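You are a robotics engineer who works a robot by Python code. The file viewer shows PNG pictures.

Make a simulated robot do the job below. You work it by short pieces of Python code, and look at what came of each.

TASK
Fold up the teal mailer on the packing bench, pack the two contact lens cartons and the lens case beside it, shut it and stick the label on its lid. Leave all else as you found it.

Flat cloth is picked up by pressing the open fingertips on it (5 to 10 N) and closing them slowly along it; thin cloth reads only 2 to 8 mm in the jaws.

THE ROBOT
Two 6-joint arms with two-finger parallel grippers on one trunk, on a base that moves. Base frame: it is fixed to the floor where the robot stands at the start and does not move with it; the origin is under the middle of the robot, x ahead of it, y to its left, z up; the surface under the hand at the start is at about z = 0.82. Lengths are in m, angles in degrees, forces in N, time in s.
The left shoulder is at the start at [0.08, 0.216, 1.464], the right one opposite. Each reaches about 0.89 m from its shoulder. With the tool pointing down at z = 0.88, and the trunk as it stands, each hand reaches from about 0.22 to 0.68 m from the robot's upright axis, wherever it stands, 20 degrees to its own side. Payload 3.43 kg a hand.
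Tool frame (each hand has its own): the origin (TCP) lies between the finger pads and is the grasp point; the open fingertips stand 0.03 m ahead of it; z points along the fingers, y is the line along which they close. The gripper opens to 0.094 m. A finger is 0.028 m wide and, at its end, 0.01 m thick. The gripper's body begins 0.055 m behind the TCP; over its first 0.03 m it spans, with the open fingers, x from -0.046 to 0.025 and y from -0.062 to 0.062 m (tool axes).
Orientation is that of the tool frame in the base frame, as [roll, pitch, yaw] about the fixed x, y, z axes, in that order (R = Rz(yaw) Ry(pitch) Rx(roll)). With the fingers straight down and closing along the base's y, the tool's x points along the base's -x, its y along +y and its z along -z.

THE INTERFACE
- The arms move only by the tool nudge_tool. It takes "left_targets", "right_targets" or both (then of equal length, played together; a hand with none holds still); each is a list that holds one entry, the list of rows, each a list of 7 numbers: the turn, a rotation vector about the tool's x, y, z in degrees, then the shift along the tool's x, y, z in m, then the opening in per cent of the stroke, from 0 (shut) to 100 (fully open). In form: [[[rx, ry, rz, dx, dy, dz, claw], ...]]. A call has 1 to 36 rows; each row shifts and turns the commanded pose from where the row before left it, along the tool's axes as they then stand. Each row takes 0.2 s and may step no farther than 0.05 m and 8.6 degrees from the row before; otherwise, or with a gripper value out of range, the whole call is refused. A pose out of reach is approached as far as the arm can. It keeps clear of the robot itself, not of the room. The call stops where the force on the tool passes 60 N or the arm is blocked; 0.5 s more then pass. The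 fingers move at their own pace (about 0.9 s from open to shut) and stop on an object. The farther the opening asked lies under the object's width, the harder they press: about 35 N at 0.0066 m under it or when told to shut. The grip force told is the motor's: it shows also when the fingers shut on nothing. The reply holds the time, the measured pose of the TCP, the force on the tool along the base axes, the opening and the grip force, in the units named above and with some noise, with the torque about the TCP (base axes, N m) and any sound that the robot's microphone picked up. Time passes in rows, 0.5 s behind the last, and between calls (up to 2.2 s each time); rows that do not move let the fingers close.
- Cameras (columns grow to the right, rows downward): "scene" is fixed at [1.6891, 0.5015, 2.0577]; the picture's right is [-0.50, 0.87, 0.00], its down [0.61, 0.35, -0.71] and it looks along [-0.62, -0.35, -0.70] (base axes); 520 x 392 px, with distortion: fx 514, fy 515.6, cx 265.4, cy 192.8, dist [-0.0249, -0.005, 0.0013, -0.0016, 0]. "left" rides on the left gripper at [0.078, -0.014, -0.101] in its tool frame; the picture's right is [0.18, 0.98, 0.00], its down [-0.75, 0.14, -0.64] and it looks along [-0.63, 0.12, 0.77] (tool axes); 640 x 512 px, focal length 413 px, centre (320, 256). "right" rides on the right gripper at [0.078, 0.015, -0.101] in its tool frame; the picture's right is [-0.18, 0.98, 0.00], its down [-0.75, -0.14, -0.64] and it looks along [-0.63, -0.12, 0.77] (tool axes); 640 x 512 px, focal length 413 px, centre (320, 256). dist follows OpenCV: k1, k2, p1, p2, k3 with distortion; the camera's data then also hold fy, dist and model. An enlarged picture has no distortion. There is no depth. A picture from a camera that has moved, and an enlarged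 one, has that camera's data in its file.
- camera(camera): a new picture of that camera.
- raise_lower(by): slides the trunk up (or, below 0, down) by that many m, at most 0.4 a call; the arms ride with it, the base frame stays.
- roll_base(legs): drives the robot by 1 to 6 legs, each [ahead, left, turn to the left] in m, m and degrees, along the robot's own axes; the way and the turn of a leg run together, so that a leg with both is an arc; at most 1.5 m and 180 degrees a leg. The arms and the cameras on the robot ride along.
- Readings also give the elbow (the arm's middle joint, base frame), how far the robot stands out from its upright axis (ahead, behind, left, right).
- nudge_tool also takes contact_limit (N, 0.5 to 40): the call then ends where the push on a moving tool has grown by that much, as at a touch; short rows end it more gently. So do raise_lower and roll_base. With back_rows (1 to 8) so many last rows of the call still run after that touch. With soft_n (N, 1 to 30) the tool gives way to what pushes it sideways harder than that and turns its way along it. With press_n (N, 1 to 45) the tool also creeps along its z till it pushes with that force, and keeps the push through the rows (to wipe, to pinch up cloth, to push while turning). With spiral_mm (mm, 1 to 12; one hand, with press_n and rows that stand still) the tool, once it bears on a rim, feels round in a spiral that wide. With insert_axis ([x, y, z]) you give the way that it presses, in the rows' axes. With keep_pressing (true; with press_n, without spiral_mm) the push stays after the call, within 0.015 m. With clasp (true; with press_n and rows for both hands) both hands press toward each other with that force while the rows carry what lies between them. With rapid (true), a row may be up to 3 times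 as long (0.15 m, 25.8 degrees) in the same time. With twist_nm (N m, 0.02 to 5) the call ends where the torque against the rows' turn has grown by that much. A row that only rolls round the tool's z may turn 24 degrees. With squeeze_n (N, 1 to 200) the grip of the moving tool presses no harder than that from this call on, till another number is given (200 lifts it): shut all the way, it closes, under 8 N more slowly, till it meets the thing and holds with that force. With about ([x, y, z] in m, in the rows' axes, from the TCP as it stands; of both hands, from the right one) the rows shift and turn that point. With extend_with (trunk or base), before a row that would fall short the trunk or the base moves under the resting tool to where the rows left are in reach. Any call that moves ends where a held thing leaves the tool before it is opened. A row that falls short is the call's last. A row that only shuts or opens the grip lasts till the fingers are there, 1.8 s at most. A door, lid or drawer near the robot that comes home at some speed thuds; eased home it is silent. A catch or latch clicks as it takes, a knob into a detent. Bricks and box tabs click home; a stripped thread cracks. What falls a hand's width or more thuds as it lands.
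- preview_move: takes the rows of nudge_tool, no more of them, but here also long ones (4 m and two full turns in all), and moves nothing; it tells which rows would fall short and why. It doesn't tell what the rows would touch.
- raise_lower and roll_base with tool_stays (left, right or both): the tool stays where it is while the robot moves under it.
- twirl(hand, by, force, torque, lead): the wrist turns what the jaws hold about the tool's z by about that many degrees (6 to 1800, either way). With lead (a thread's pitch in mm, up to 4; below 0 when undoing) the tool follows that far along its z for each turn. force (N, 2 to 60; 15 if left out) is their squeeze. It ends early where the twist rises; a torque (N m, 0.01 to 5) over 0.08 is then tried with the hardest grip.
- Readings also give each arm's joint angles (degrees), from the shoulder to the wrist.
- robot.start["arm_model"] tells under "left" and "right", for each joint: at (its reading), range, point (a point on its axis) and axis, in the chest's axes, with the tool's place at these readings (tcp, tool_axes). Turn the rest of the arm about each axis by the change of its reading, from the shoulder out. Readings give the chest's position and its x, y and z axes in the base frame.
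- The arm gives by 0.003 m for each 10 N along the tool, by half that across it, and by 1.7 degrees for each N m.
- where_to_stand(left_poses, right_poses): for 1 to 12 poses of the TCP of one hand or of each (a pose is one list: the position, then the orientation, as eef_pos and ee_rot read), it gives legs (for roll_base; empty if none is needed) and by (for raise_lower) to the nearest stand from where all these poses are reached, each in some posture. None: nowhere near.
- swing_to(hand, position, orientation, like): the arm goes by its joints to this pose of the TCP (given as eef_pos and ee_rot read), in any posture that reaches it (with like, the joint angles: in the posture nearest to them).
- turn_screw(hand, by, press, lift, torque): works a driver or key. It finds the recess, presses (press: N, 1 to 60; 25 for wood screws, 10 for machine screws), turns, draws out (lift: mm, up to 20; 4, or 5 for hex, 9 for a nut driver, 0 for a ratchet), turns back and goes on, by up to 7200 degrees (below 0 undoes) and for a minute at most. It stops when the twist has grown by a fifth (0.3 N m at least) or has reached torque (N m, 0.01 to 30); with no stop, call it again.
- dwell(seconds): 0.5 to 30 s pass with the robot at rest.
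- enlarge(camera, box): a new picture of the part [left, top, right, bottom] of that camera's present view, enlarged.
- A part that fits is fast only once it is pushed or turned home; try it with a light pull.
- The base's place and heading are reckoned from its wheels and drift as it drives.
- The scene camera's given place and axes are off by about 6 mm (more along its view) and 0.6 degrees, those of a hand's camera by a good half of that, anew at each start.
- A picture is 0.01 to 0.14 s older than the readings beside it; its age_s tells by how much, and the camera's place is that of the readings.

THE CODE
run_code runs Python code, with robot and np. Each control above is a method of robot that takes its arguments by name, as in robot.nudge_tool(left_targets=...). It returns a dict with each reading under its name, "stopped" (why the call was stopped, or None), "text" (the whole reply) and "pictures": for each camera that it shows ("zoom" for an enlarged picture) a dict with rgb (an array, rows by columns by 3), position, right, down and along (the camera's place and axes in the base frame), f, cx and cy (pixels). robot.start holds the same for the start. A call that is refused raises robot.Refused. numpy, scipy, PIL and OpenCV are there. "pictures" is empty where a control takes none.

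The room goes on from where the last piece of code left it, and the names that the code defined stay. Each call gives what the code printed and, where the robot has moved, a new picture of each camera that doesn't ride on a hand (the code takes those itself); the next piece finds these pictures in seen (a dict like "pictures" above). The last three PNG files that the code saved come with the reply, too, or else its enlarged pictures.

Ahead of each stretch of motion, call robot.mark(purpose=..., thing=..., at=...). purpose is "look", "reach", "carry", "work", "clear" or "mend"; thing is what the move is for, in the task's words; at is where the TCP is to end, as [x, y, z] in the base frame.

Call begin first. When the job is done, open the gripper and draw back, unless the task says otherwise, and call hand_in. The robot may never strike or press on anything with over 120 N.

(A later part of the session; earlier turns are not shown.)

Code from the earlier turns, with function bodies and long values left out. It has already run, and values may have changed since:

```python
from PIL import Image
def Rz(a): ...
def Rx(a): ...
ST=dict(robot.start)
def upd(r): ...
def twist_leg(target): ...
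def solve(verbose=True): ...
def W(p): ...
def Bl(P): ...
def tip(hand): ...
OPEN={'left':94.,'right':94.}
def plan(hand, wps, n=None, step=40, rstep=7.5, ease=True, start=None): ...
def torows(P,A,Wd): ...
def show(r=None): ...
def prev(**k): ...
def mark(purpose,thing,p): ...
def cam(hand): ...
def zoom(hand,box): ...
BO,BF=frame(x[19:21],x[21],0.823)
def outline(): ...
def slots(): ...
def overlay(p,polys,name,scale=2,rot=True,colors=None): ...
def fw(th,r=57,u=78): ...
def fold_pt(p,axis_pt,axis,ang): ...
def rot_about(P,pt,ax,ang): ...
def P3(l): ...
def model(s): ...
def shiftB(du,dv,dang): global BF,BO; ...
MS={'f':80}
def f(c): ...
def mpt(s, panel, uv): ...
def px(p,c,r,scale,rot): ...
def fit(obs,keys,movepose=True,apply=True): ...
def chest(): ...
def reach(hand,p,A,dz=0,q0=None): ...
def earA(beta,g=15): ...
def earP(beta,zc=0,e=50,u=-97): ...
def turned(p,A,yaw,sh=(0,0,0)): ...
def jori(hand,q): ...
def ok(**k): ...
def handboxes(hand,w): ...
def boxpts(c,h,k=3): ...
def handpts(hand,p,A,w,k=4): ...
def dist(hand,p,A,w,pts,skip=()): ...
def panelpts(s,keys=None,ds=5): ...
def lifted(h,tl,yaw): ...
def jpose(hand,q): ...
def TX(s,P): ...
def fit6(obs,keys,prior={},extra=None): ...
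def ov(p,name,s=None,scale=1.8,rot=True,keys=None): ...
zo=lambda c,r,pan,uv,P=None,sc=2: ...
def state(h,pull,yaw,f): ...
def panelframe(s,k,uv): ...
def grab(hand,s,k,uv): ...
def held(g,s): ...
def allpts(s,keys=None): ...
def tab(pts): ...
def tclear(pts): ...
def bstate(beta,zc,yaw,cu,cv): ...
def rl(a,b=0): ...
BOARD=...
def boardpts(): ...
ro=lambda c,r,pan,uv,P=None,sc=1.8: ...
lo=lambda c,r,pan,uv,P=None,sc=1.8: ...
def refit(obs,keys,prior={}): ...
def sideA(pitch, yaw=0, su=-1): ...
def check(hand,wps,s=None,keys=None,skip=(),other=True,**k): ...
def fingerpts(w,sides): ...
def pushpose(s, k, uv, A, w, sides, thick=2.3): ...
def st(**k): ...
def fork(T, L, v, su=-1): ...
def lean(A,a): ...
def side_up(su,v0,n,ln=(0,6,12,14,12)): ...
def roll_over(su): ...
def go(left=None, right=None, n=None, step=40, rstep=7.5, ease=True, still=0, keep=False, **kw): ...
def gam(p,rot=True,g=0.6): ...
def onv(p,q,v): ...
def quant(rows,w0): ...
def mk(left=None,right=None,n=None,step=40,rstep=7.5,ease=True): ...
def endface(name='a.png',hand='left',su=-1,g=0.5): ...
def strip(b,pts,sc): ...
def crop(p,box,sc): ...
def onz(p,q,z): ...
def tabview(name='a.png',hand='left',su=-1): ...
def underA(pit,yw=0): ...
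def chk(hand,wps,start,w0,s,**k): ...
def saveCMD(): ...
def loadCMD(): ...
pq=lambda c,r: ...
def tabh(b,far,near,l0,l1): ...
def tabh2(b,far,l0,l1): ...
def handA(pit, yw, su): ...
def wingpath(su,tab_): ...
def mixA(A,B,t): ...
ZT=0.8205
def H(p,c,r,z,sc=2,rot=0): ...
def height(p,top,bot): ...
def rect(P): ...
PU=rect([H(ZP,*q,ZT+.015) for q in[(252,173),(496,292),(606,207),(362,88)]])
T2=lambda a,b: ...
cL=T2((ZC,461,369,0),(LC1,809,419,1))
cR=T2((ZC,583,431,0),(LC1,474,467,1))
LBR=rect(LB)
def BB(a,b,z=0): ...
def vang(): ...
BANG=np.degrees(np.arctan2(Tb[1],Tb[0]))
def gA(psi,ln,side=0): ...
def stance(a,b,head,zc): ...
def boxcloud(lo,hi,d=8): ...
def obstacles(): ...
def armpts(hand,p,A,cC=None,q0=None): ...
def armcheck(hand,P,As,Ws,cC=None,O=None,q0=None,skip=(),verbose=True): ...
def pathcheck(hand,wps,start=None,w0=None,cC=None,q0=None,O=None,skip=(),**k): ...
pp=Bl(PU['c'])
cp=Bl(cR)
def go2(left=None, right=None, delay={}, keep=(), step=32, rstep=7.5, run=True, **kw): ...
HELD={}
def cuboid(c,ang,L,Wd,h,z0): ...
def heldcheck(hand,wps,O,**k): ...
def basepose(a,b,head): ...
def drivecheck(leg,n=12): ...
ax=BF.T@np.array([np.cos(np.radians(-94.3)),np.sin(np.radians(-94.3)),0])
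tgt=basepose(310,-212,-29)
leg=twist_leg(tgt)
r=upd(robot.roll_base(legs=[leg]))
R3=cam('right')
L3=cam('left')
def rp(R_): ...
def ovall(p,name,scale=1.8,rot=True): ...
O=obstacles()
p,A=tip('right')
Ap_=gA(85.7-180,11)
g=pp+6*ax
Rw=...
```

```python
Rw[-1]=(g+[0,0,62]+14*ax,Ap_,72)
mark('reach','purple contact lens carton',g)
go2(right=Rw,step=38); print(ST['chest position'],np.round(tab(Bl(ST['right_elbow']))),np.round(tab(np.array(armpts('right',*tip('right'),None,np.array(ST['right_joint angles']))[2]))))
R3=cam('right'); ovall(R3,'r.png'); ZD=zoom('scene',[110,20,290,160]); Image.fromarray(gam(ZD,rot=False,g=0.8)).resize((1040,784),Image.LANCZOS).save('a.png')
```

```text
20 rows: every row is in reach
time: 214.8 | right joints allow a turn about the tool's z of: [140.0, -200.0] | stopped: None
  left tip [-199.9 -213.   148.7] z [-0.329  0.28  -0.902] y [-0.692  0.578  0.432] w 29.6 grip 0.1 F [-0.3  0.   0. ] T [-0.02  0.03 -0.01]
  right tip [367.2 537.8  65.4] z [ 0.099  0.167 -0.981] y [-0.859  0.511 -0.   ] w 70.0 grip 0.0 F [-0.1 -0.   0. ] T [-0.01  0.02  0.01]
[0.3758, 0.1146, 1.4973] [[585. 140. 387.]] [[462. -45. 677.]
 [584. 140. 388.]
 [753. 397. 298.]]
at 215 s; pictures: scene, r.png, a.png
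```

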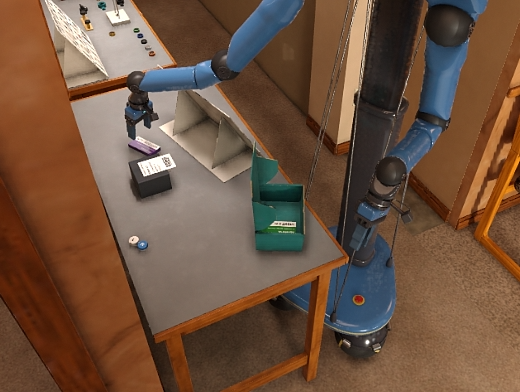

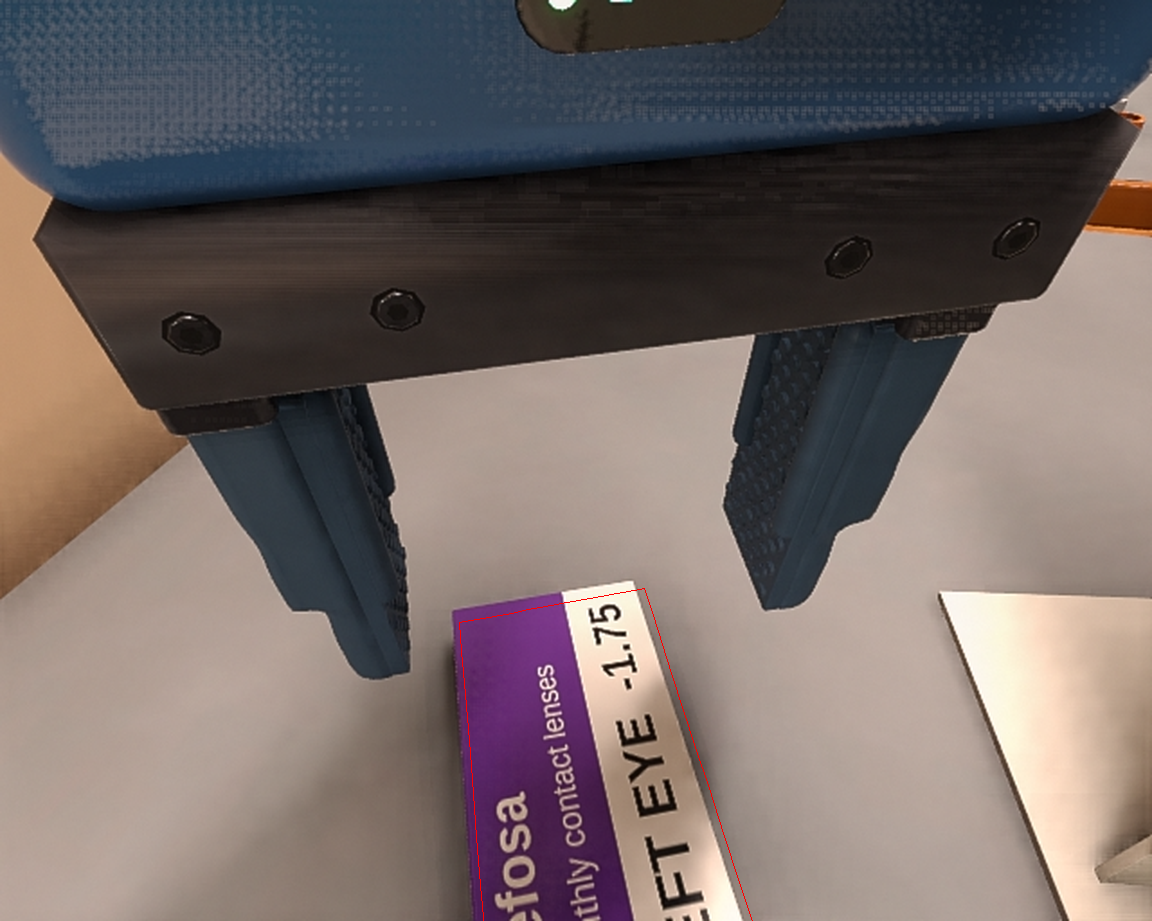

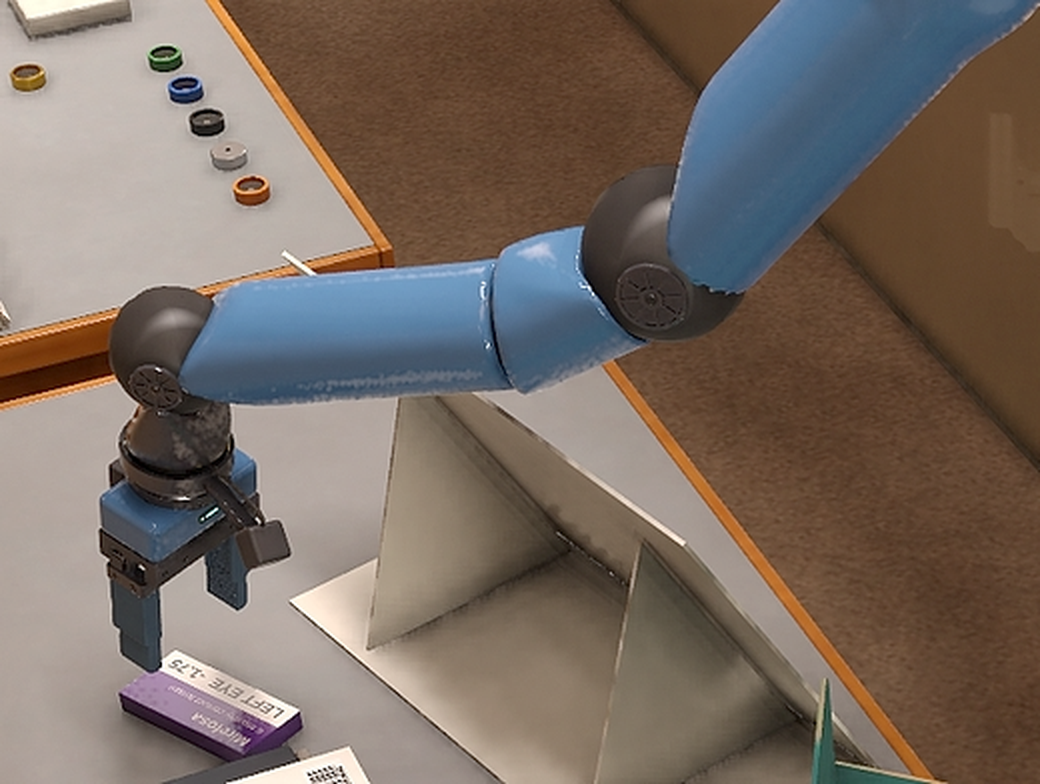

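```python
a_=H(R3,452,610,ZT+.015,1.8,1); b_=H(R3,633,581,ZT+.015,1.8,1); d=((a_-PU['P'][0])+(b_-PU['P'][3]))/2; print(np.round(d*1000,1),np.linalg.norm(a_-b_),np.degrees(np.arctan2(*(b_-a_)[1::-1])))
PU['P']=PU['P']+d; PU['c']=PU['c']+d; pp=Bl(PU['c']); g=pp+6*ax; g[2]=1.6
wp=[(g+[0,0,24]+4*ax,Ap_,70),(g,Ap_,70)]
pathcheck('right',wp,step=16,O=O)
go2(right=wp,step=16)
R3=cam('right'); ovall(R3,'r.png'); print(ST['chest position'],np.round(tab(Bl(ST['right_elbow']))))
```

```text
[ 1.9 -4.7 -0. ] 0.05492061855676324 175.27856556168723
6 rows right err 1@6 q [ 60  32  12  -7 -70  28] [ 61  44  49  -5 -47  31] end [ 60  44  12  -7 -47  31] {'arm-board': (38, 3), 'hand-board': (85, 6, 'wrist'), 'hand-printer': (36, 6, 'cam')}
6 rows: every row is in reach
time: 216.6 | right joints allow a turn about the tool's z of: [10.0, -10.0] | stopped: None
  left tip [-199.9 -212.7  148.6] z [-0.329  0.28  -0.902] y [-0.692  0.578  0.432] w 29.6 grip 0.0 F [-0.  -0.3  0.1] T [-0.   -0.03  0.03]
  right tip [3.610e+02 5.317e+02 2.000e-01] z [ 0.099  0.167 -0.981] y [-0.859  0.511 -0.   ] w 70.0 grip 0.0 F [0.6 0.1 0.9] T [ 0.01 -0.03  0.01]
[0.376, 0.1134, 1.4987] [[611. 189. 440.]]
at 217 s; pictures: scene, r.png
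```

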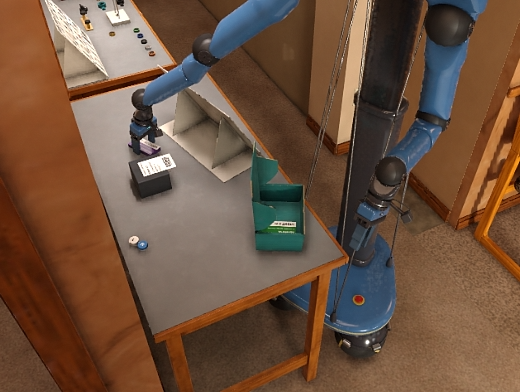

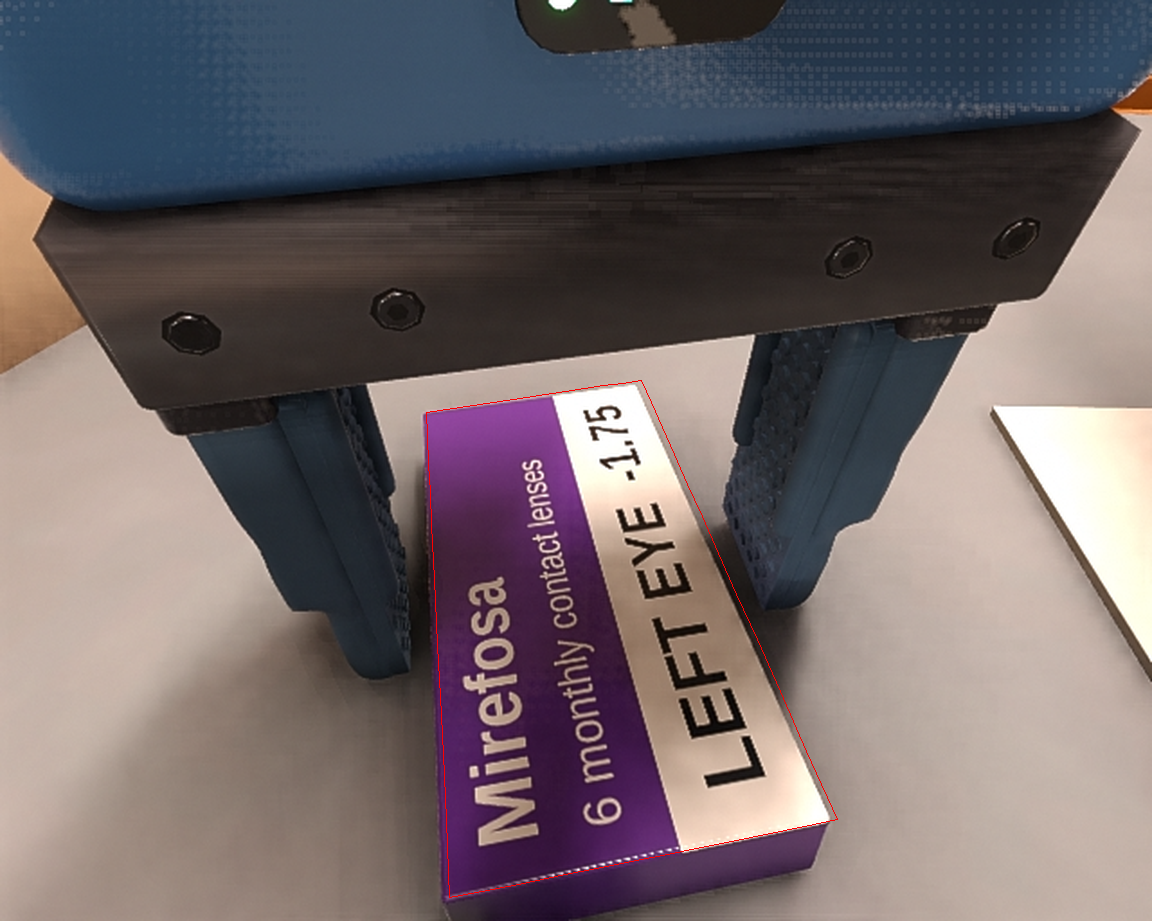

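```python
r=upd(robot.nudge_tool(right_targets=[[[0,0,0,0,0,0,44/.94]]],squeeze_n=15)); OPEN['right']=44; show(r)
p,A=tip('right'); HELD['right']=(cuboid(pp,85.7-vang()+90,114.5,55,15,-2.5)-p)@A; Ahold=A; phold=p
Apl=Rz(-(85.7-180-vang()))@Ahold; print(np.round(Apl,3))
def cat(O): return np.vstack([O[k] for k in O])
Rw=[(p+[0,0,45]+6*ax,Ahold,44),(BB(755,415,160),gA(-92,15),44),(BB(650,365,285),gA(-80,27),44),(BB(450,220,322),gA(-62,36),44),(BB(320,50,255),gA(-56,26),44),((10,-32,150),mixA(Apl,gA(-58,24),.4),44),((-26,6,92),Apl,44),((-27,12,50),Apl,44)]
pathcheck('right',Rw,step=42,O=O); heldcheck('right',Rw,cat(O),step=42); go2(right=Rw,step=42,run=False)
```

```text
time: 218.1 | right joints allow a turn about the tool's z of: [10.0, -10.0] | stopped: None
  left tip [-199.9 -212.9  148.8] z [-0.33   0.279 -0.902] y [-0.693  0.577  0.432] w 29.6 grip 0.0 F [ 0.  -0.4  0.6] T [0.04 0.   0.  ]
  right tip [ 3.612e+02  5.313e+02 -4.000e-01] z [ 0.094  0.158 -0.983] y [-0.861  0.508  0.   ] w 53.6 grip 12.3 F [ 1.   1.1 -1.5] T [ 0.01 -0.    0.01]
[[ 0.003 -1.    -0.001]
 [-0.983 -0.003  0.184]
 [-0.184  0.    -0.983]]
28 rows right err 41@18 q [ -59  -31   12  -42 -115   21] [ 60  44 147  -5 -47  95] end [-34  -4  96 -11 -92  90] {'arm-board': (38, 1), 'hand-board': (55, 15, 'finger'), 'arm-box': (70, 28), 'hand-box': (13, 27, 'body'), 'hand-printer': (35, 0, 'cam')}
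held [79, 83, 83, 78, 85, 103, 116, 100, 89, 81, 72, 61, 50, 39, 34, 49, 48, 43, 40, 34, 45, 52, 41, 25, 56, 53, 27, 14, 10]
28 rows: right hand would fall short: row 1, 2, 3, 4, 5, 6, 7, 8, 9, 10, 11, 12, 13, 14, 15, 16, 17, 18, 19, 20, 21, 22, 23, 24, 25, 26, 27, 28 (row 1: joint 3 at its end (1 is at the shoulder); short by 0.011 m and 0.0 degrees; another posture of the arm reaches the last pose; with extend_with the robot looks for a place from which the rows are in reach)
at 218 s; pictures: scene
```

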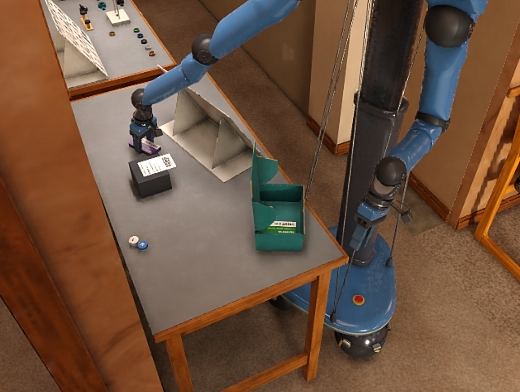

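```python
print(ST['right_joint angles'],ST['chest position'],ST['trunk travel left (down, up)'])
p,A=tip('right'); sh=armpts('right',p,A,None,np.array(ST['right_joint angles']))[2]; dr=(sh[0]-sh[2]); print(np.linalg.norm(dr)); dr/=np.linalg.norm(dr); print(dr)
for nm,d in dict(up5=[0,0,5],up20=[0,0,20],up45=[0,0,45],back=20*dr,back45=45*dr).items():
    print(nm,robot.preview_move(**mk(right=[(p+d,A,44)],n=1))['text'][:220])
print('2 rows',robot.preview_move(**mk(right=[(p+[0,0,90],A,44)],n=2,ease=False))['text'][:220])
```

```text
[60.2, 44.0, 0.0, 12.4, -6.3, -47.1, 30.4] [0.3758, 0.1141, 1.4958] [-0.829, 0.011]
683.9381726406165
[-0.05365273 -0.76141361  0.64604234]
up5 every row is in reach
up20 right hand would fall short: row 1 (row 1: joint 3 at its end (1 is at the shoulder); short by 0.012 m and 0.0 degrees; another posture of the arm reaches the last pose; with extend_with the robot looks for a place from 
up45 right hand would fall short: row 1 (row 1: joint 3 at its end (1 is at the shoulder); short by 0.038 m and 0.0 degrees; another posture of the arm reaches the last pose; with extend_with the robot looks for a place from 
back right hand would fall short: row 1 (row 1: joint 3 at its end (1 is at the shoulder); short by 0.016 m and 0.0 degrees; another posture of the arm reaches the last pose; with extend_with the robot looks for a place from 
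back45 right hand would fall short: row 1 (row 1: joint 3 at its end (1 is at the shoulder); short by 0.041 m and 0.0 degrees; another posture of the arm reaches the last pose; with extend_with the robot looks for a place from 
2 rows right hand would fall short: row 1, 2 (row 1: joint 3 at its end (1 is at the shoulder); short by 0.038 m and 0.0 degrees; another posture of the arm reaches the last pose; with extend_with the robot looks for a place fr
at 218 s; pictures: scene
```

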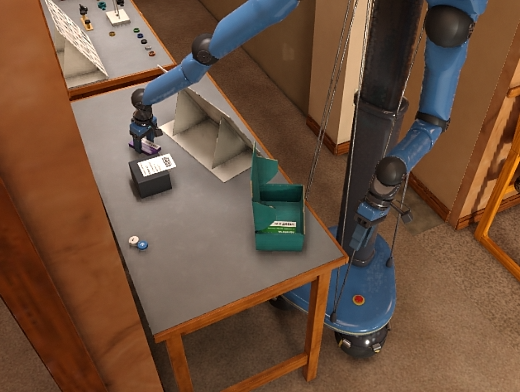

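```python
tg=np.array([0,0,1.])-dr*dr[2]; tg/=np.linalg.norm(tg); print(tg)
for t_ in(5,15,30,45):
    for rad in(-1,0,1,2,4):
        q1=p+t_*tg+(rad+t_**2/2/684)*dr; q2=q1+[0,0,8]; q3=q2+[0,0,35]
        rows=torows(np.array([p,q1,q2,q3]),np.array([A]*4),np.array([44.]*4))
        t=robot.preview_move(right_targets=[rows])['text']; print(t_,rad,t[:60] if 'short' in t else 'OK')
```

```text
[0.04541053 0.6444444  0.76330158]
5 -1 right hand would fall short: row 1 (row 1: the arm is stretc
5 0 OK
5 1 OK
5 2 right hand would fall short: row 2, 3 (row 2: joint 3 at its
5 4 right hand would fall short: row 2, 3 (row 2: joint 3 at its
15 -1 right hand would fall short: row 1 (row 1: the arm is stretc
15 0 OK
15 1 OK
15 2 OK
15 4 right hand would fall short: row 2, 3 (row 2: joint 3 at its
30 -1 OK
30 0 OK
30 1 OK
30 2 OK
30 4 OK
45 -1 OK
45 0 OK
45 1 OK
45 2 OK
45 4 OK
at 218 s; pictures: scene
```

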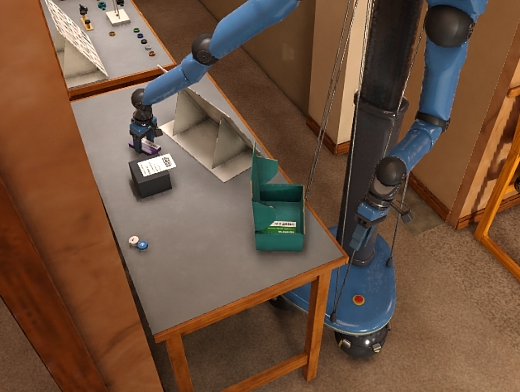

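```python
Ps=[p]+[p+t_*tg+(rad+t_**2/2/684)*dr for t_,rad in((14,0.6),(32,3))]; Ps.append(Ps[-1]+[0,-4,28])
rows=torows(np.array(Ps),np.array([A]*4),np.array([44.]*4)); t=robot.preview_move(right_targets=[rows])['text']; print(t)
mark('carry','purple contact lens carton',(-27,12,19))
if 'short' not in t:
    r=upd(robot.nudge_tool(right_targets=[rows])); show(r); print(ST['right_joint angles'])
def tl(az,ang):   # az: bench azimuth from +b toward +a
    R=Rz(BANG-az-vang()); return R@Rx(ang)@R.T
sh=tab(armpts('right',*tip('right'),None,np.array(ST['right_joint angles']))[2][0])[0]
def pol(az,rad,z): return BB(sh[0]+rad*np.sin(np.radians(az)),sh[1]+rad*np.cos(np.radians(az)),z)
Rw=[(pol(32,555,165),tl(32,6)@Ahold,44),(pol(25,480,285),tl(25,18)@mixA(Ahold,Apl,.3),44),(pol(-5,400,325),tl(-5,28)@mixA(Ahold,Apl,.7),44),(pol(-45,365,330),tl(-45,34)@Apl,44),(pol(-68,345,285),tl(-68,30)@Apl,44),((-26,-42,170),tl(-66,10)@Apl,44),((-26,-20,112),Apl,44),((-26,10,85),Apl,44),((-27,12,50),Apl,44)]
pathcheck('right',Rw,step=44,O=O); heldcheck('right',Rw,cat(O),step=44); go2(right=Rw,step=44,run=False)
rows_,P_,A_=plan('right',Rw,step=44); op=handpts('left',*tip('left'),30,6); print('left hand',min(dist('right',a,b_,54,op)[0] for a,b_ in zip(P_,A_)))
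```

```text
every row is in reach
time: 220.1 | right joints allow a turn about the tool's z of: [140.0, -200.0] | stopped: None
  left tip [-199.8 -212.6  148.7] z [-0.327  0.279 -0.903] y [-0.692  0.58   0.431] w 29.6 grip 0.0 F [ 0.5 -0.4 -0.4] T [-0.01  0.02 -0.01]
  right tip [361.8 544.1  56.8] z [ 0.094  0.158 -0.983] y [-0.861  0.508  0.   ] w 53.4 grip 13.9 F [ 0.6 -0.8 -0.9] T [-0.03 -0.02  0.04]
[60.1, 34.2, 0.0, 42.8, -5.0, -67.7, 28.2]
30 rows right err 0@8 q [ -52  -10   43  -19 -105   26] [ 60  34 145  -5 -68 102] end [-35  -4  96 -11 -91  90] {'arm-board': (50, 0), 'hand-board': (87, 2, 'body'), 'arm-box': (69, 30), 'hand-box': (13, 30, 'body'), 'hand-printer': (89, 0, 'cam')}
held [86, 82, 81, 95, 118, 122, 111, 107, 109, 116, 124, 131, 136, 142, 132, 100, 67, 34, 24, 31, 36, 38, 73, 98, 95, 64, 49, 48, 27, 13, 10]
30 rows: every row is in reach
left hand 90
at 220 s; pictures: scene
```

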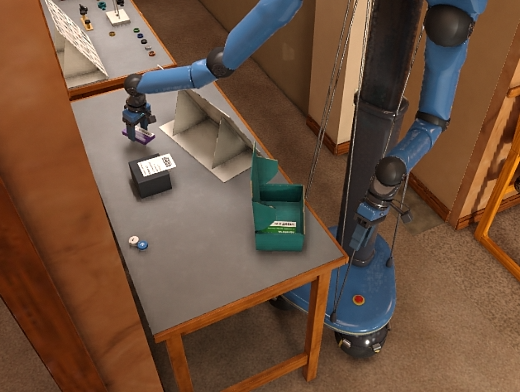

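```python
Rw[2]=(pol(-5,410,335),Rw[2][1],44); Rw[3]=(pol(-45,385,342),Rw[3][1],44); Rw[4]=(pol(-69,355,290),Rw[4][1],44)
pathcheck('right',Rw,step=44,O=O); heldcheck('right',Rw,cat(O),step=44)
go2(right=Rw,step=44)
R3=cam('right'); ovall(R3,'r.png'); Z=zoom('scene',[225,140,335,270]); ov(Z,'a.png',scale=2,rot=False)
```

```text
32 rows right err 0@9 q [ -52   -9   43  -20 -107   26] [ 60  34 143  -5 -68 103] end [-35  -4  96 -11 -91  90] {'arm-board': (50, 0), 'hand-board': (87, 2, 'body'), 'arm-box': (69, 32), 'hand-box': (13, 32, 'body'), 'hand-printer': (89, 0, 'cam')}
held [86, 82, 81, 93, 114, 125, 113, 108, 109, 115, 125, 135, 144, 149, 158, 131, 103, 71, 44, 35, 42, 47, 45, 67, 97, 106, 90, 58, 49, 48, 26, 13, 10]
32 rows: every row is in reach
time: 227.0 | right joints allow a turn about the tool's z of: [80.0, -260.0] | stopped: None
  left tip [-200.2 -213.   148.5] z [-0.329  0.28  -0.902] y [-0.692  0.578  0.432] w 29.6 grip 0.1 F [-0.4  0.2  0.5] T [0.01 0.02 0.02]
  right tip [-28.2  12.3  44.6] z [ 0.001  0.189 -0.982] y [-1.    -0.002 -0.002] w 53.4 grip 13.5 F [ 0.7  0.9 -0.4] T [0.02 0.01 0.  ]
at 227 s; pictures: scene, r.png, a.png
```

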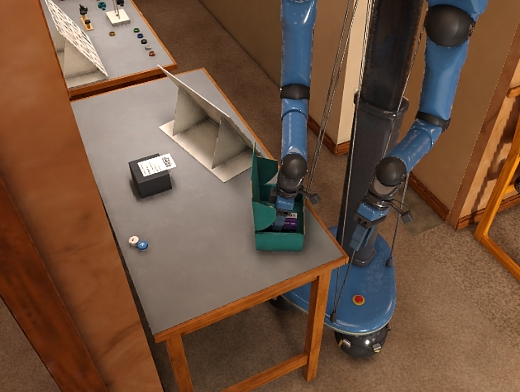

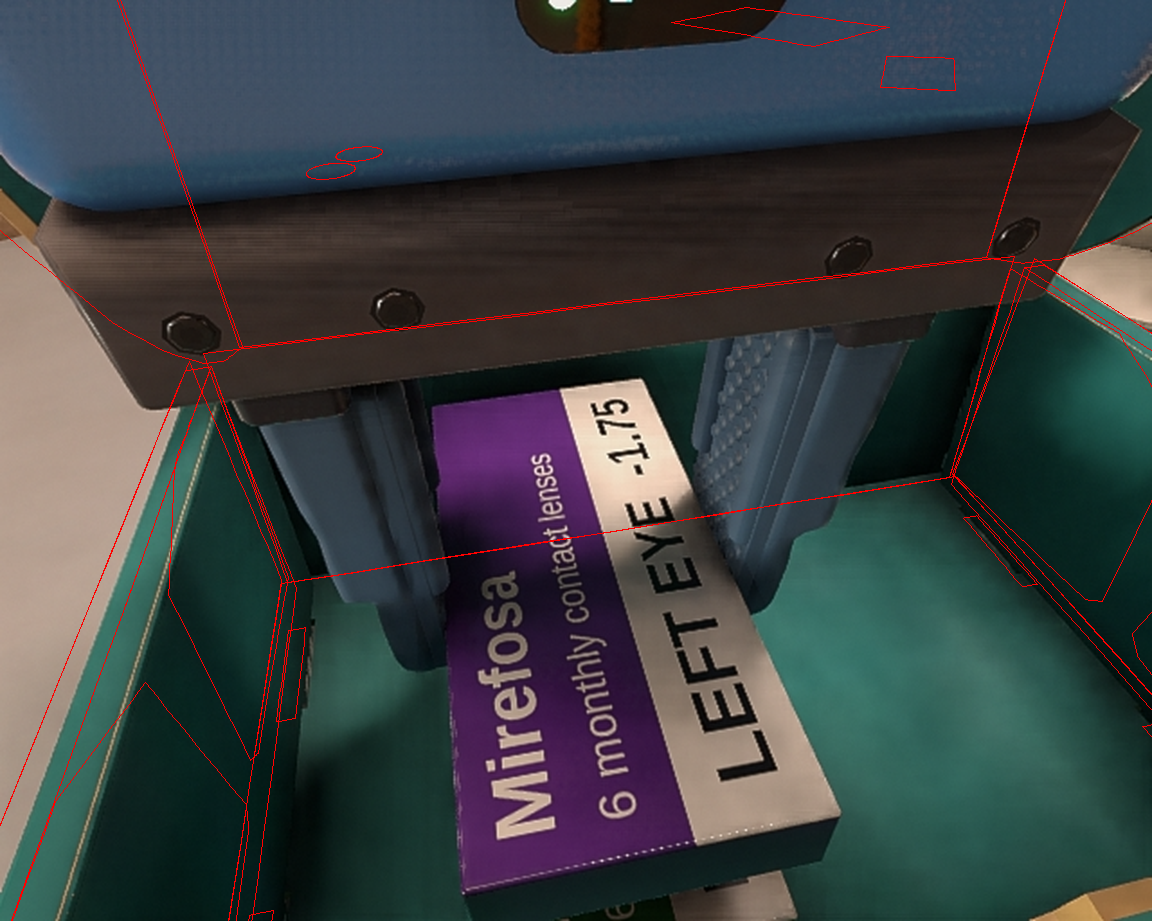

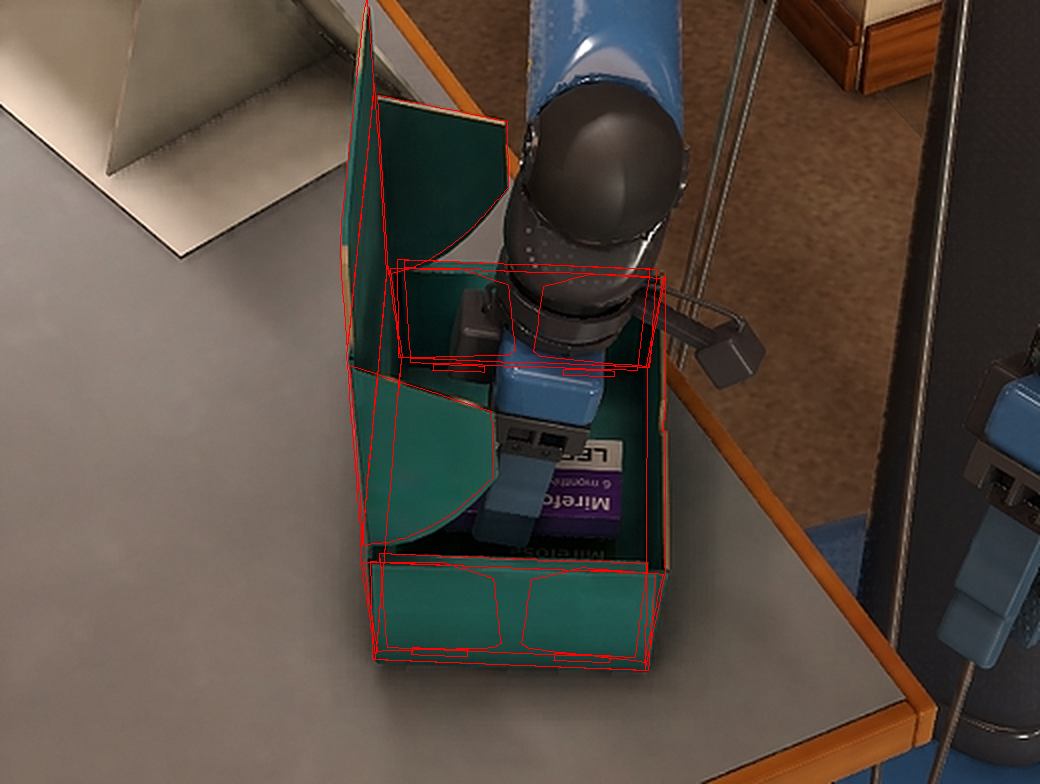

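```python
go2(right=[((-27,13,17.8),Apl,44)],step=14)
r=upd(robot.nudge_tool(right_targets=[[[0,0,0,0,0,0,64/.94]]],squeeze_n=200)); OPEN['right']=64; show(r)
c0,C0=chest(); print(c0)
for psi,ln in((-66,12),(-66,22),(-66,30),(-1.3,12),(-1.3,22)):
    for dz in(-.02,-.05,-.08):
        pt=cp if psi<-30 else Bl((cL+cR)/2)*[1,1,0]+[0,0,3]
        print(psi,ln,dz,end=' '); armcheck('right',[pt],[gA(psi,ln)],[50 if psi<-30 else 85],(c0+[0,0,dz],C0),O,q0=np.array([9,40,0,40,-20,-60,50.]))
```

```text
2 rows: every row is in reach
time: 227.9 | right joints allow a turn about the tool's z of: [80.0, -260.0] | stopped: None
  left tip [-199.8 -212.7  148.7] z [-0.329  0.28  -0.902] y [-0.692  0.578  0.432] w 29.6 grip 0.1 F [-0.3 -0.3 -0.4] T [-0.01 -0.    0.02]
  right tip [-27.   14.4  19.5] z [-0.002  0.181 -0.984] y [-1.     0.001  0.002] w 53.4 grip 13.1 F [ 0.3  0.6 -0.5] T [ 0.04 -0.02  0.01]
time: 228.7 | right joints allow a turn about the tool's z of: [80.0, -260.0] | stopped: None
  left tip [-199.9 -212.9  148.7] z [-0.329  0.28  -0.902] y [-0.692  0.578  0.432] w 29.6 grip 0.0 F [-0.7  0.1 -0.1] T [0. 0. 0.]
  right tip [-27.3  14.3  19.2] z [ 0.     0.182 -0.983] y [-1.     0.001  0.   ] w 63.7 grip 0.0 F [-0.4  0.3  0.8] T [ 0.01  0.   -0.03]
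[0.3762 0.113  1.4984]
-66 12 -0.02 right err 26@0 q [ 10  47  12 -11 -48  55] [ 10  47  12 -11 -48  55] end [ 10  47  12 -11 -48  55] {'hand-wall': (34, 0, 'body')}
-66 12 -0.05 right err 12@0 q [ 10  50  12 -11 -53  55] [ 10  50  12 -11 -53  55] end [ 10  50  12 -11 -53  55] {'arm-wall': (84, 0), 'hand-wall': (34, 0, 'body')}
-66 12 -0.08 right err 0@0 q [ 10  49  19 -10 -61  53] [ 10  49  19 -10 -61  53] end [ 10  49  19 -10 -61  53] {'arm-wall': (70, 0), 'hand-wall': (34, 0, 'body')}
-66 22 -0.02 right err 17@0 q [  7  45  12 -24 -44  66] [  7  45  12 -24 -44  66] end [  7  45  12 -24 -44  66] {'hand-wall': (44, 0, 'finger')}
-66 22 -0.05 right err 1@0 q [  7  48  12 -23 -49  65] [  7  48  12 -23 -49  65] end [  7  48  12 -23 -49  65] {'hand-wall': (44, 0, 'finger')}
-66 22 -0.08 right err 0@0 q [  7  39  37 -19 -63  59] [  7  39  37 -19 -63  59] end [  7  39  37 -19 -63  59] {'arm-board': (84, 0), 'arm-box': (35, 0), 'hand-wall': (44, 0, 'finger')}
-66 30 -0.02 right err 13@0 q [  5  44  12 -36 -42  78] [  5  44  12 -36 -42  78] end [  5  44  12 -36 -42  78] {'hand-wall': (45, 0, 'finger')}
-66 30 -0.05 right err 0@0 q [  4  41  24 -32 -51  72] [  4  41  24 -32 -51  72] end [  4  41  24 -32 -51  72] {'arm-box': (60, 0), 'hand-wall': (45, 0, 'finger')}
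-66 30 -0.08 right err 0@0 q [  4  35  42 -28 -61  65] [  4  35  42 -28 -61  65] end [  4  35  42 -28 -61  65] {'arm-board': (77, 0), 'arm-box': (13, 0), 'hand-wall': (45, 0, 'finger')}
-1.3 12 -0.02 right err 23@0 q [ 16  47  12   6 -45 -26] [ 16  47  12   6 -45 -26] end [ 16  47  12   6 -45 -26] {'arm-wall': (86, 0), 'hand-wall': (21, 0, 'finger')}
-1.3 12 -0.05 right err 8@0 q [ 16  49  12   6 -50 -26] [ 16  49  12   6 -50 -26] end [ 16  49  12   6 -50 -26] {'arm-wall': (69, 0), 'hand-wall': (21, 0, 'finger')}
-1.3 12 -0.08 right err 0@0 q [ 16  45  28   5 -62 -25] [ 16  45  28   5 -62 -25] end [ 16  45  28   5 -62 -25] {'arm-board': (86, 0), 'arm-wall': (59, 0), 'hand-wall': (21, 0, 'finger')}
-1.3 22 -0.02 right err 6@0 q [ 18  45  12  14 -37 -34] [ 18  45  12  14 -37 -34] end [ 18  45  12  14 -37 -34] {'hand-wall': (24, 0, 'finger')}
-1.3 22 -0.05 right err 0@0 q [ 18  37  34  11 -51 -30] [ 18  37  34  11 -51 -30] end [ 18  37  34  11 -51 -30] {'arm-board': (67, 0), 'arm-box': (85, 0), 'hand-wall': (24, 0, 'finger')}
-1.3 22 -0.08 right err 0@0 q [ 18  33  46  10 -60 -28] [ 18  33  46  10 -60 -28] end [ 18  33  46  10 -60 -28] {'arm-board': (28, 0), 'arm-box': (58, 0), 'hand-wall': (24, 0, 'finger')}
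at 229 s; pictures: scene
```

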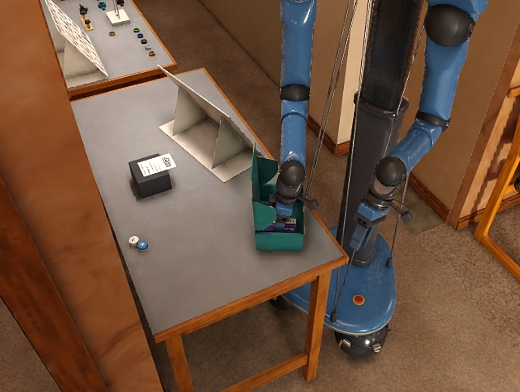

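```python
PSI=-70; Ac=gA(PSI,13); ac=BF.T@np.array([np.cos(np.radians(PSI)),np.sin(np.radians(PSI)),0]); DZ=-0.095
g=Bl(cR)-3*ac; g[2]=1.5; pre=g+[0,0,40-DZ*1000]
Rw=[((-26,10,70),Apl,64),((-24,-22,120),Apl,60),((-22,-42,175),tl(-66,10)@Apl,56),(pol(-68,350,280),tl(-68,28)@Apl,52),(pol(-48,400,322),tl(-48,30)@mixA(Apl,Ac,.4),50),(pol(-24,520,275),tl(-24,14)@mixA(Apl,Ac,.8),50),(pre,Ac,50)]
pathcheck('right',Rw,step=44,O=O)
pathcheck('right',[(g,Ac,50)],start=(g+[0,0,40],Ac),cC=(c0+[0,0,DZ],C0),step=8,O=O,w0=50,q0=np.array([9,40,0,40,-20,-60,50.]))
go2(right=Rw,step=44,run=False)
```

```text
22 rows right err 0@6 q [ -50   -9   46  -18 -108   55] [  9  40 138 -10 -79 102] end [  9  40  46 -11 -79  55] {'arm-box': (58, 0), 'hand-box': (12, 0, 'body'), 'arm-wall': (73, 22), 'hand-wall': (34, 22, 'body')}
6 rows right err 0@2 q [  9  40  31 -11 -79  55] [  9  44  46 -11 -68  57] end [  9  44  31 -11 -68  57] {'arm-board': (76, 0), 'arm-box': (39, 0), 'arm-wall': (73, 3), 'hand-wall': (34, 1, 'body')}
22 rows: every row is in reach
at 229 s; pictures: scene
```

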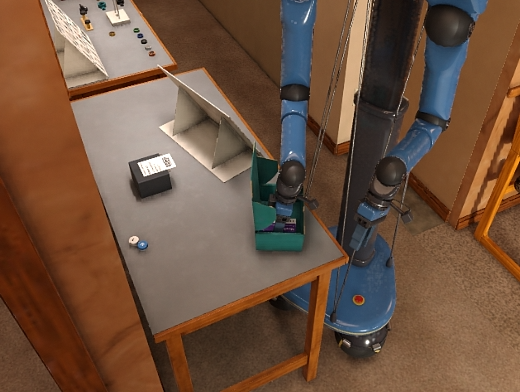

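```python
rows_,P_,A_=plan('right',Rw,step=44); cl=[dist('right',a,b_,60,O['box'])[0] for a,b_ in zip(P_,A_)]; print(cl)
if min(cl[6:])>20:
    mark('reach','lens case',g)
    go2(right=Rw,step=44)
R3=cam('right'); ovall(R3,'r.png'); Z=zoom('scene',[225,140,335,270]); ov(Z,'a.png',scale=2,rot=False)
```

```text
[12, 13, 15, 31, 50, 62, 92, 125, 131, 100, 57, 27, 19, 47, 82, 93, 91, 103, 121, 142, 164, 187, 200]
at 229 s; pictures: r.png, a.png
```

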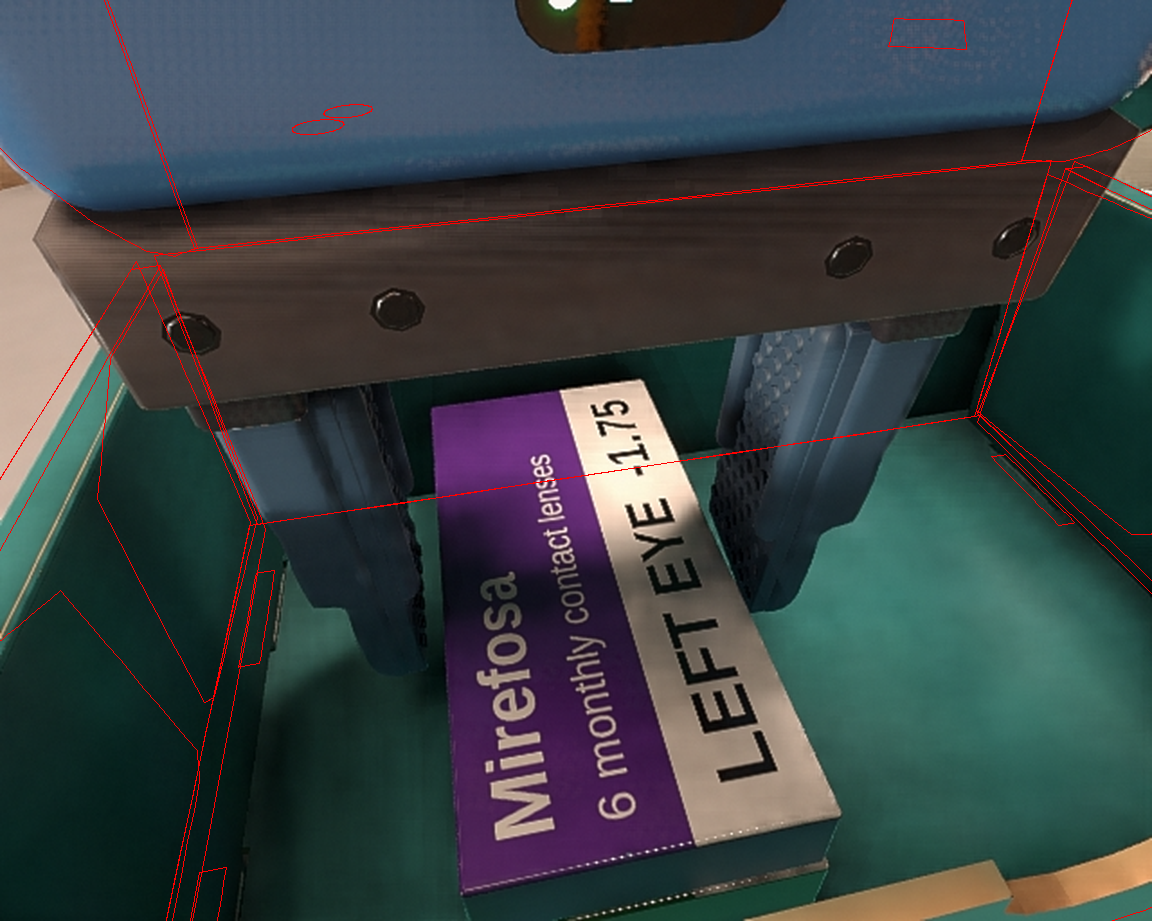

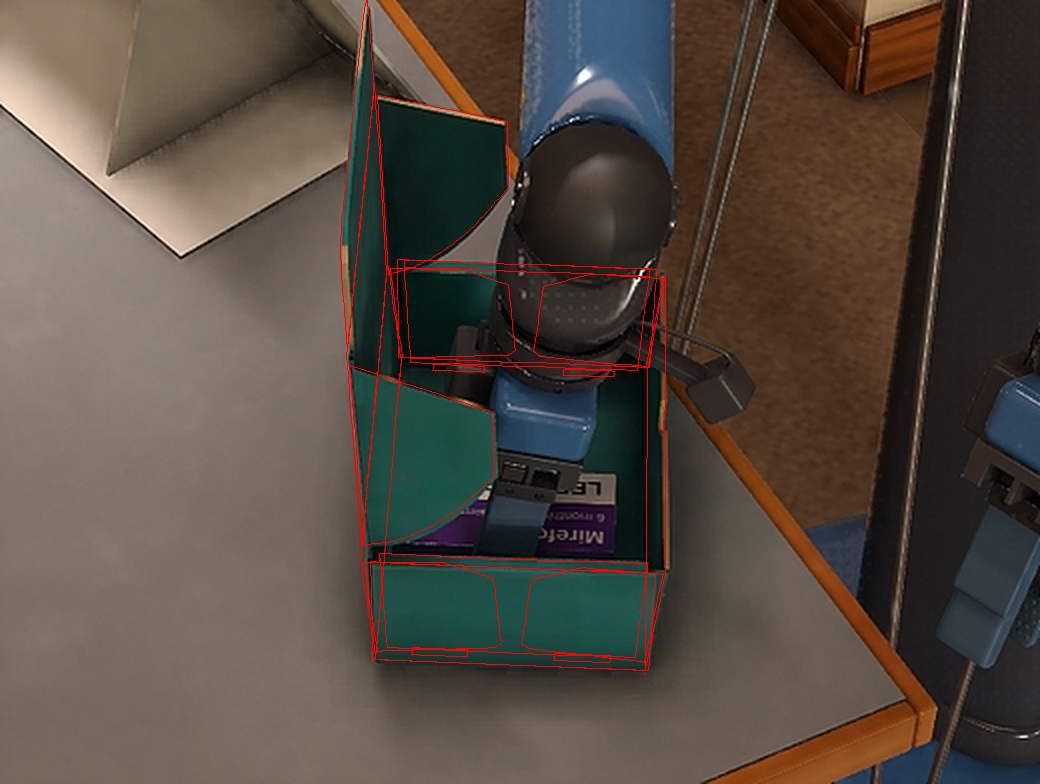

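```python
Rw[3]=(pol(-69,352,292),Rw[3][1],52); Rw[4]=(pol(-48,400,340),Rw[4][1],50); Rw[5]=(pol(-24,520,285),Rw[5][1],50)
rows_,P_,A_=plan('right',Rw,step=44); cl=[dist('right',a,b_,60,O['box'])[0] for a,b_ in zip(P_,A_)]; print(cl)
if min(cl[6:])>28:
    mark('reach','lens case',g)
    go2(right=Rw,step=44)
R3=cam('right'); ovall(R3,'r.png')
```

```text
[12, 13, 15, 34, 51, 66, 99, 135, 139, 111, 71, 46, 36, 52, 86, 107, 102, 109, 125, 145, 165, 187, 200]
22 rows: every row is in reach
time: 233.6 | right joints allow a turn about the tool's z of: [110.0, -220.0] | stopped: None
  left tip [-199.9 -212.7  148.6] z [-0.327  0.278 -0.903] y [-0.693  0.579  0.429] w 29.6 grip 0.1 F [ 0.4 -0.2 -0.1] T [ 0.03 -0.01 -0.05]
  right tip [-114.4  419.   136.3] z [ 0.023  0.222 -0.975] y [-0.994  0.109  0.002] w 49.3 grip 0.0 F [ 0.3 -0.4  0.2] T [-0.01 -0.02 -0.01]
at 234 s; pictures: scene, r.png
```

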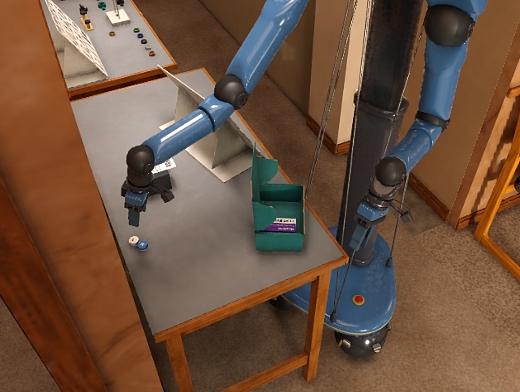

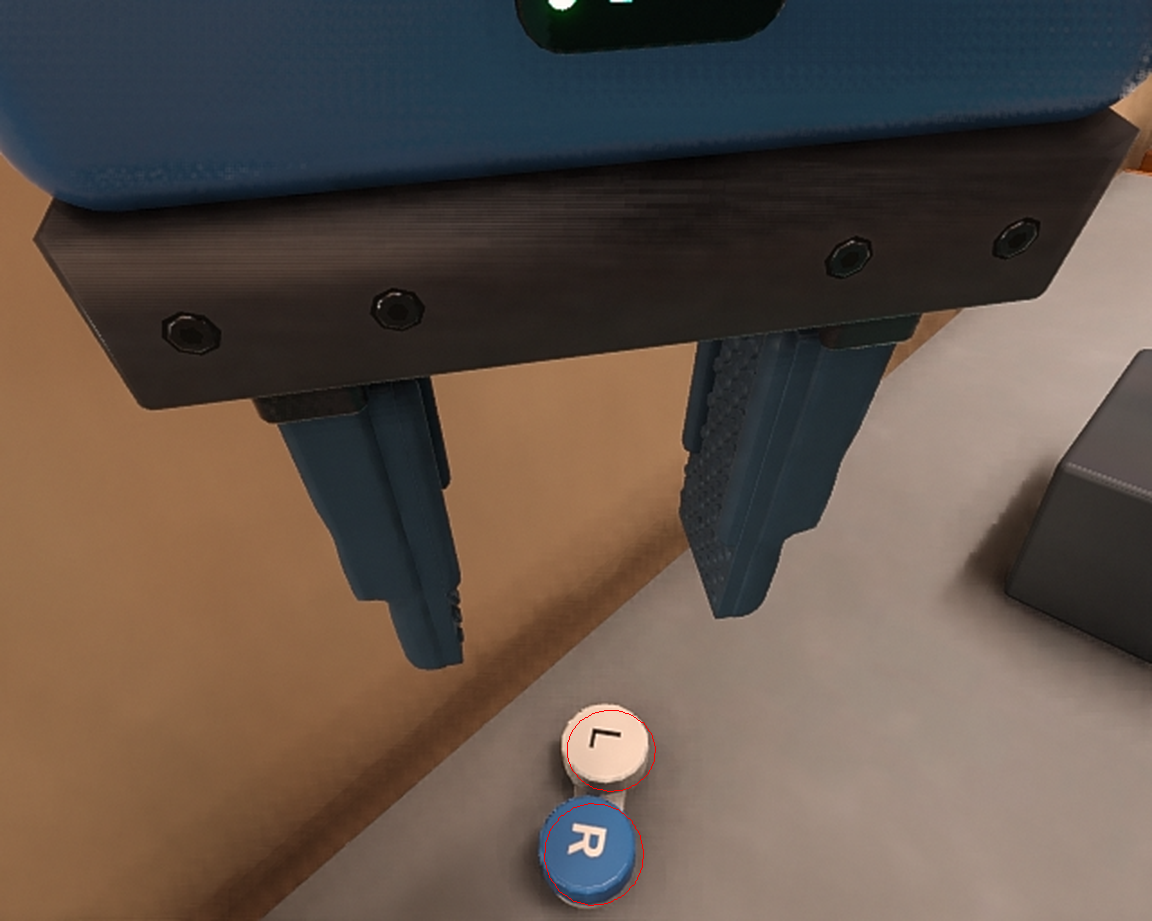

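```python
n1=H(R3,587,844,ZT+.0145,1.8,1); n2=H(R3,604,743,ZT+.0145,1.8,1); print(np.round((n1-cR)*1000,1),np.round((n2-cL)*1000,1),np.linalg.norm(n1-n2)); cR,cL=n1,n2
g=Bl(cR)-3*ac; g[2]=1.6
r=upd(robot.raise_lower(by=DZ)); show(r); print(ST['chest position'])
pathcheck('right',[(g,Ac,49.3)],step=14,O=O)
go2(right=[(g,Ac,49.3)],step=14); print(ST['right_joint angles'])
R3=cam('right'); ovall(R3,'r.png')
```

```text
[ 2.3 -1.   2.7] [ 2.5 -0.4  2.9] 0.03561752848206092
time: 235.3 | stopped: None
  left tip [-199.2 -211.7   53. ] z [-0.329  0.28  -0.902] y [-0.692  0.578  0.432] w 29.6 grip 0.0 F [0.8 0.4 1.6] T [0.01 0.   0.01]
  right tip [-114.4  419.1   41.2] z [ 0.021  0.222 -0.975] y [-0.994  0.108  0.003] w 49.3 grip 0.2 F [-0.5  0.3  0. ] T [ 0.02  0.01 -0.02]
[0.3758, 0.1125, 1.4023]
4 rows right err 0@1 q [  9  40  29 -11 -79  55] [  9  45  46 -10 -67  57] end [  9  45  29 -11 -67  57] {'arm-board': (75, 0), 'arm-box': (40, 0), 'arm-wall': (71, 4), 'hand-wall': (32, 3, 'body')}
4 rows: every row is in reach
time: 236.6 | right joints allow a turn about the tool's z of: [110.0, -230.0] | stopped: None
  left tip [-199.2 -211.7   52.6] z [-0.329  0.28  -0.902] y [-0.692  0.578  0.432] w 29.6 grip 0.0 F [-0.9  0.2 -0.7] T [-0.02 -0.02 -0.03]
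  right tip [-115.2  419.     1.5] z [ 0.021  0.222 -0.975] y [-0.994  0.108  0.003] w 49.3 grip 0.0 F [-0.2  0.3  0.1] T [0.   0.   0.02]
[9.1, 44.4, 0.0, 31.0, -11.2, -67.8, 56.9]
at 237 s; pictures: scene, r.png
```

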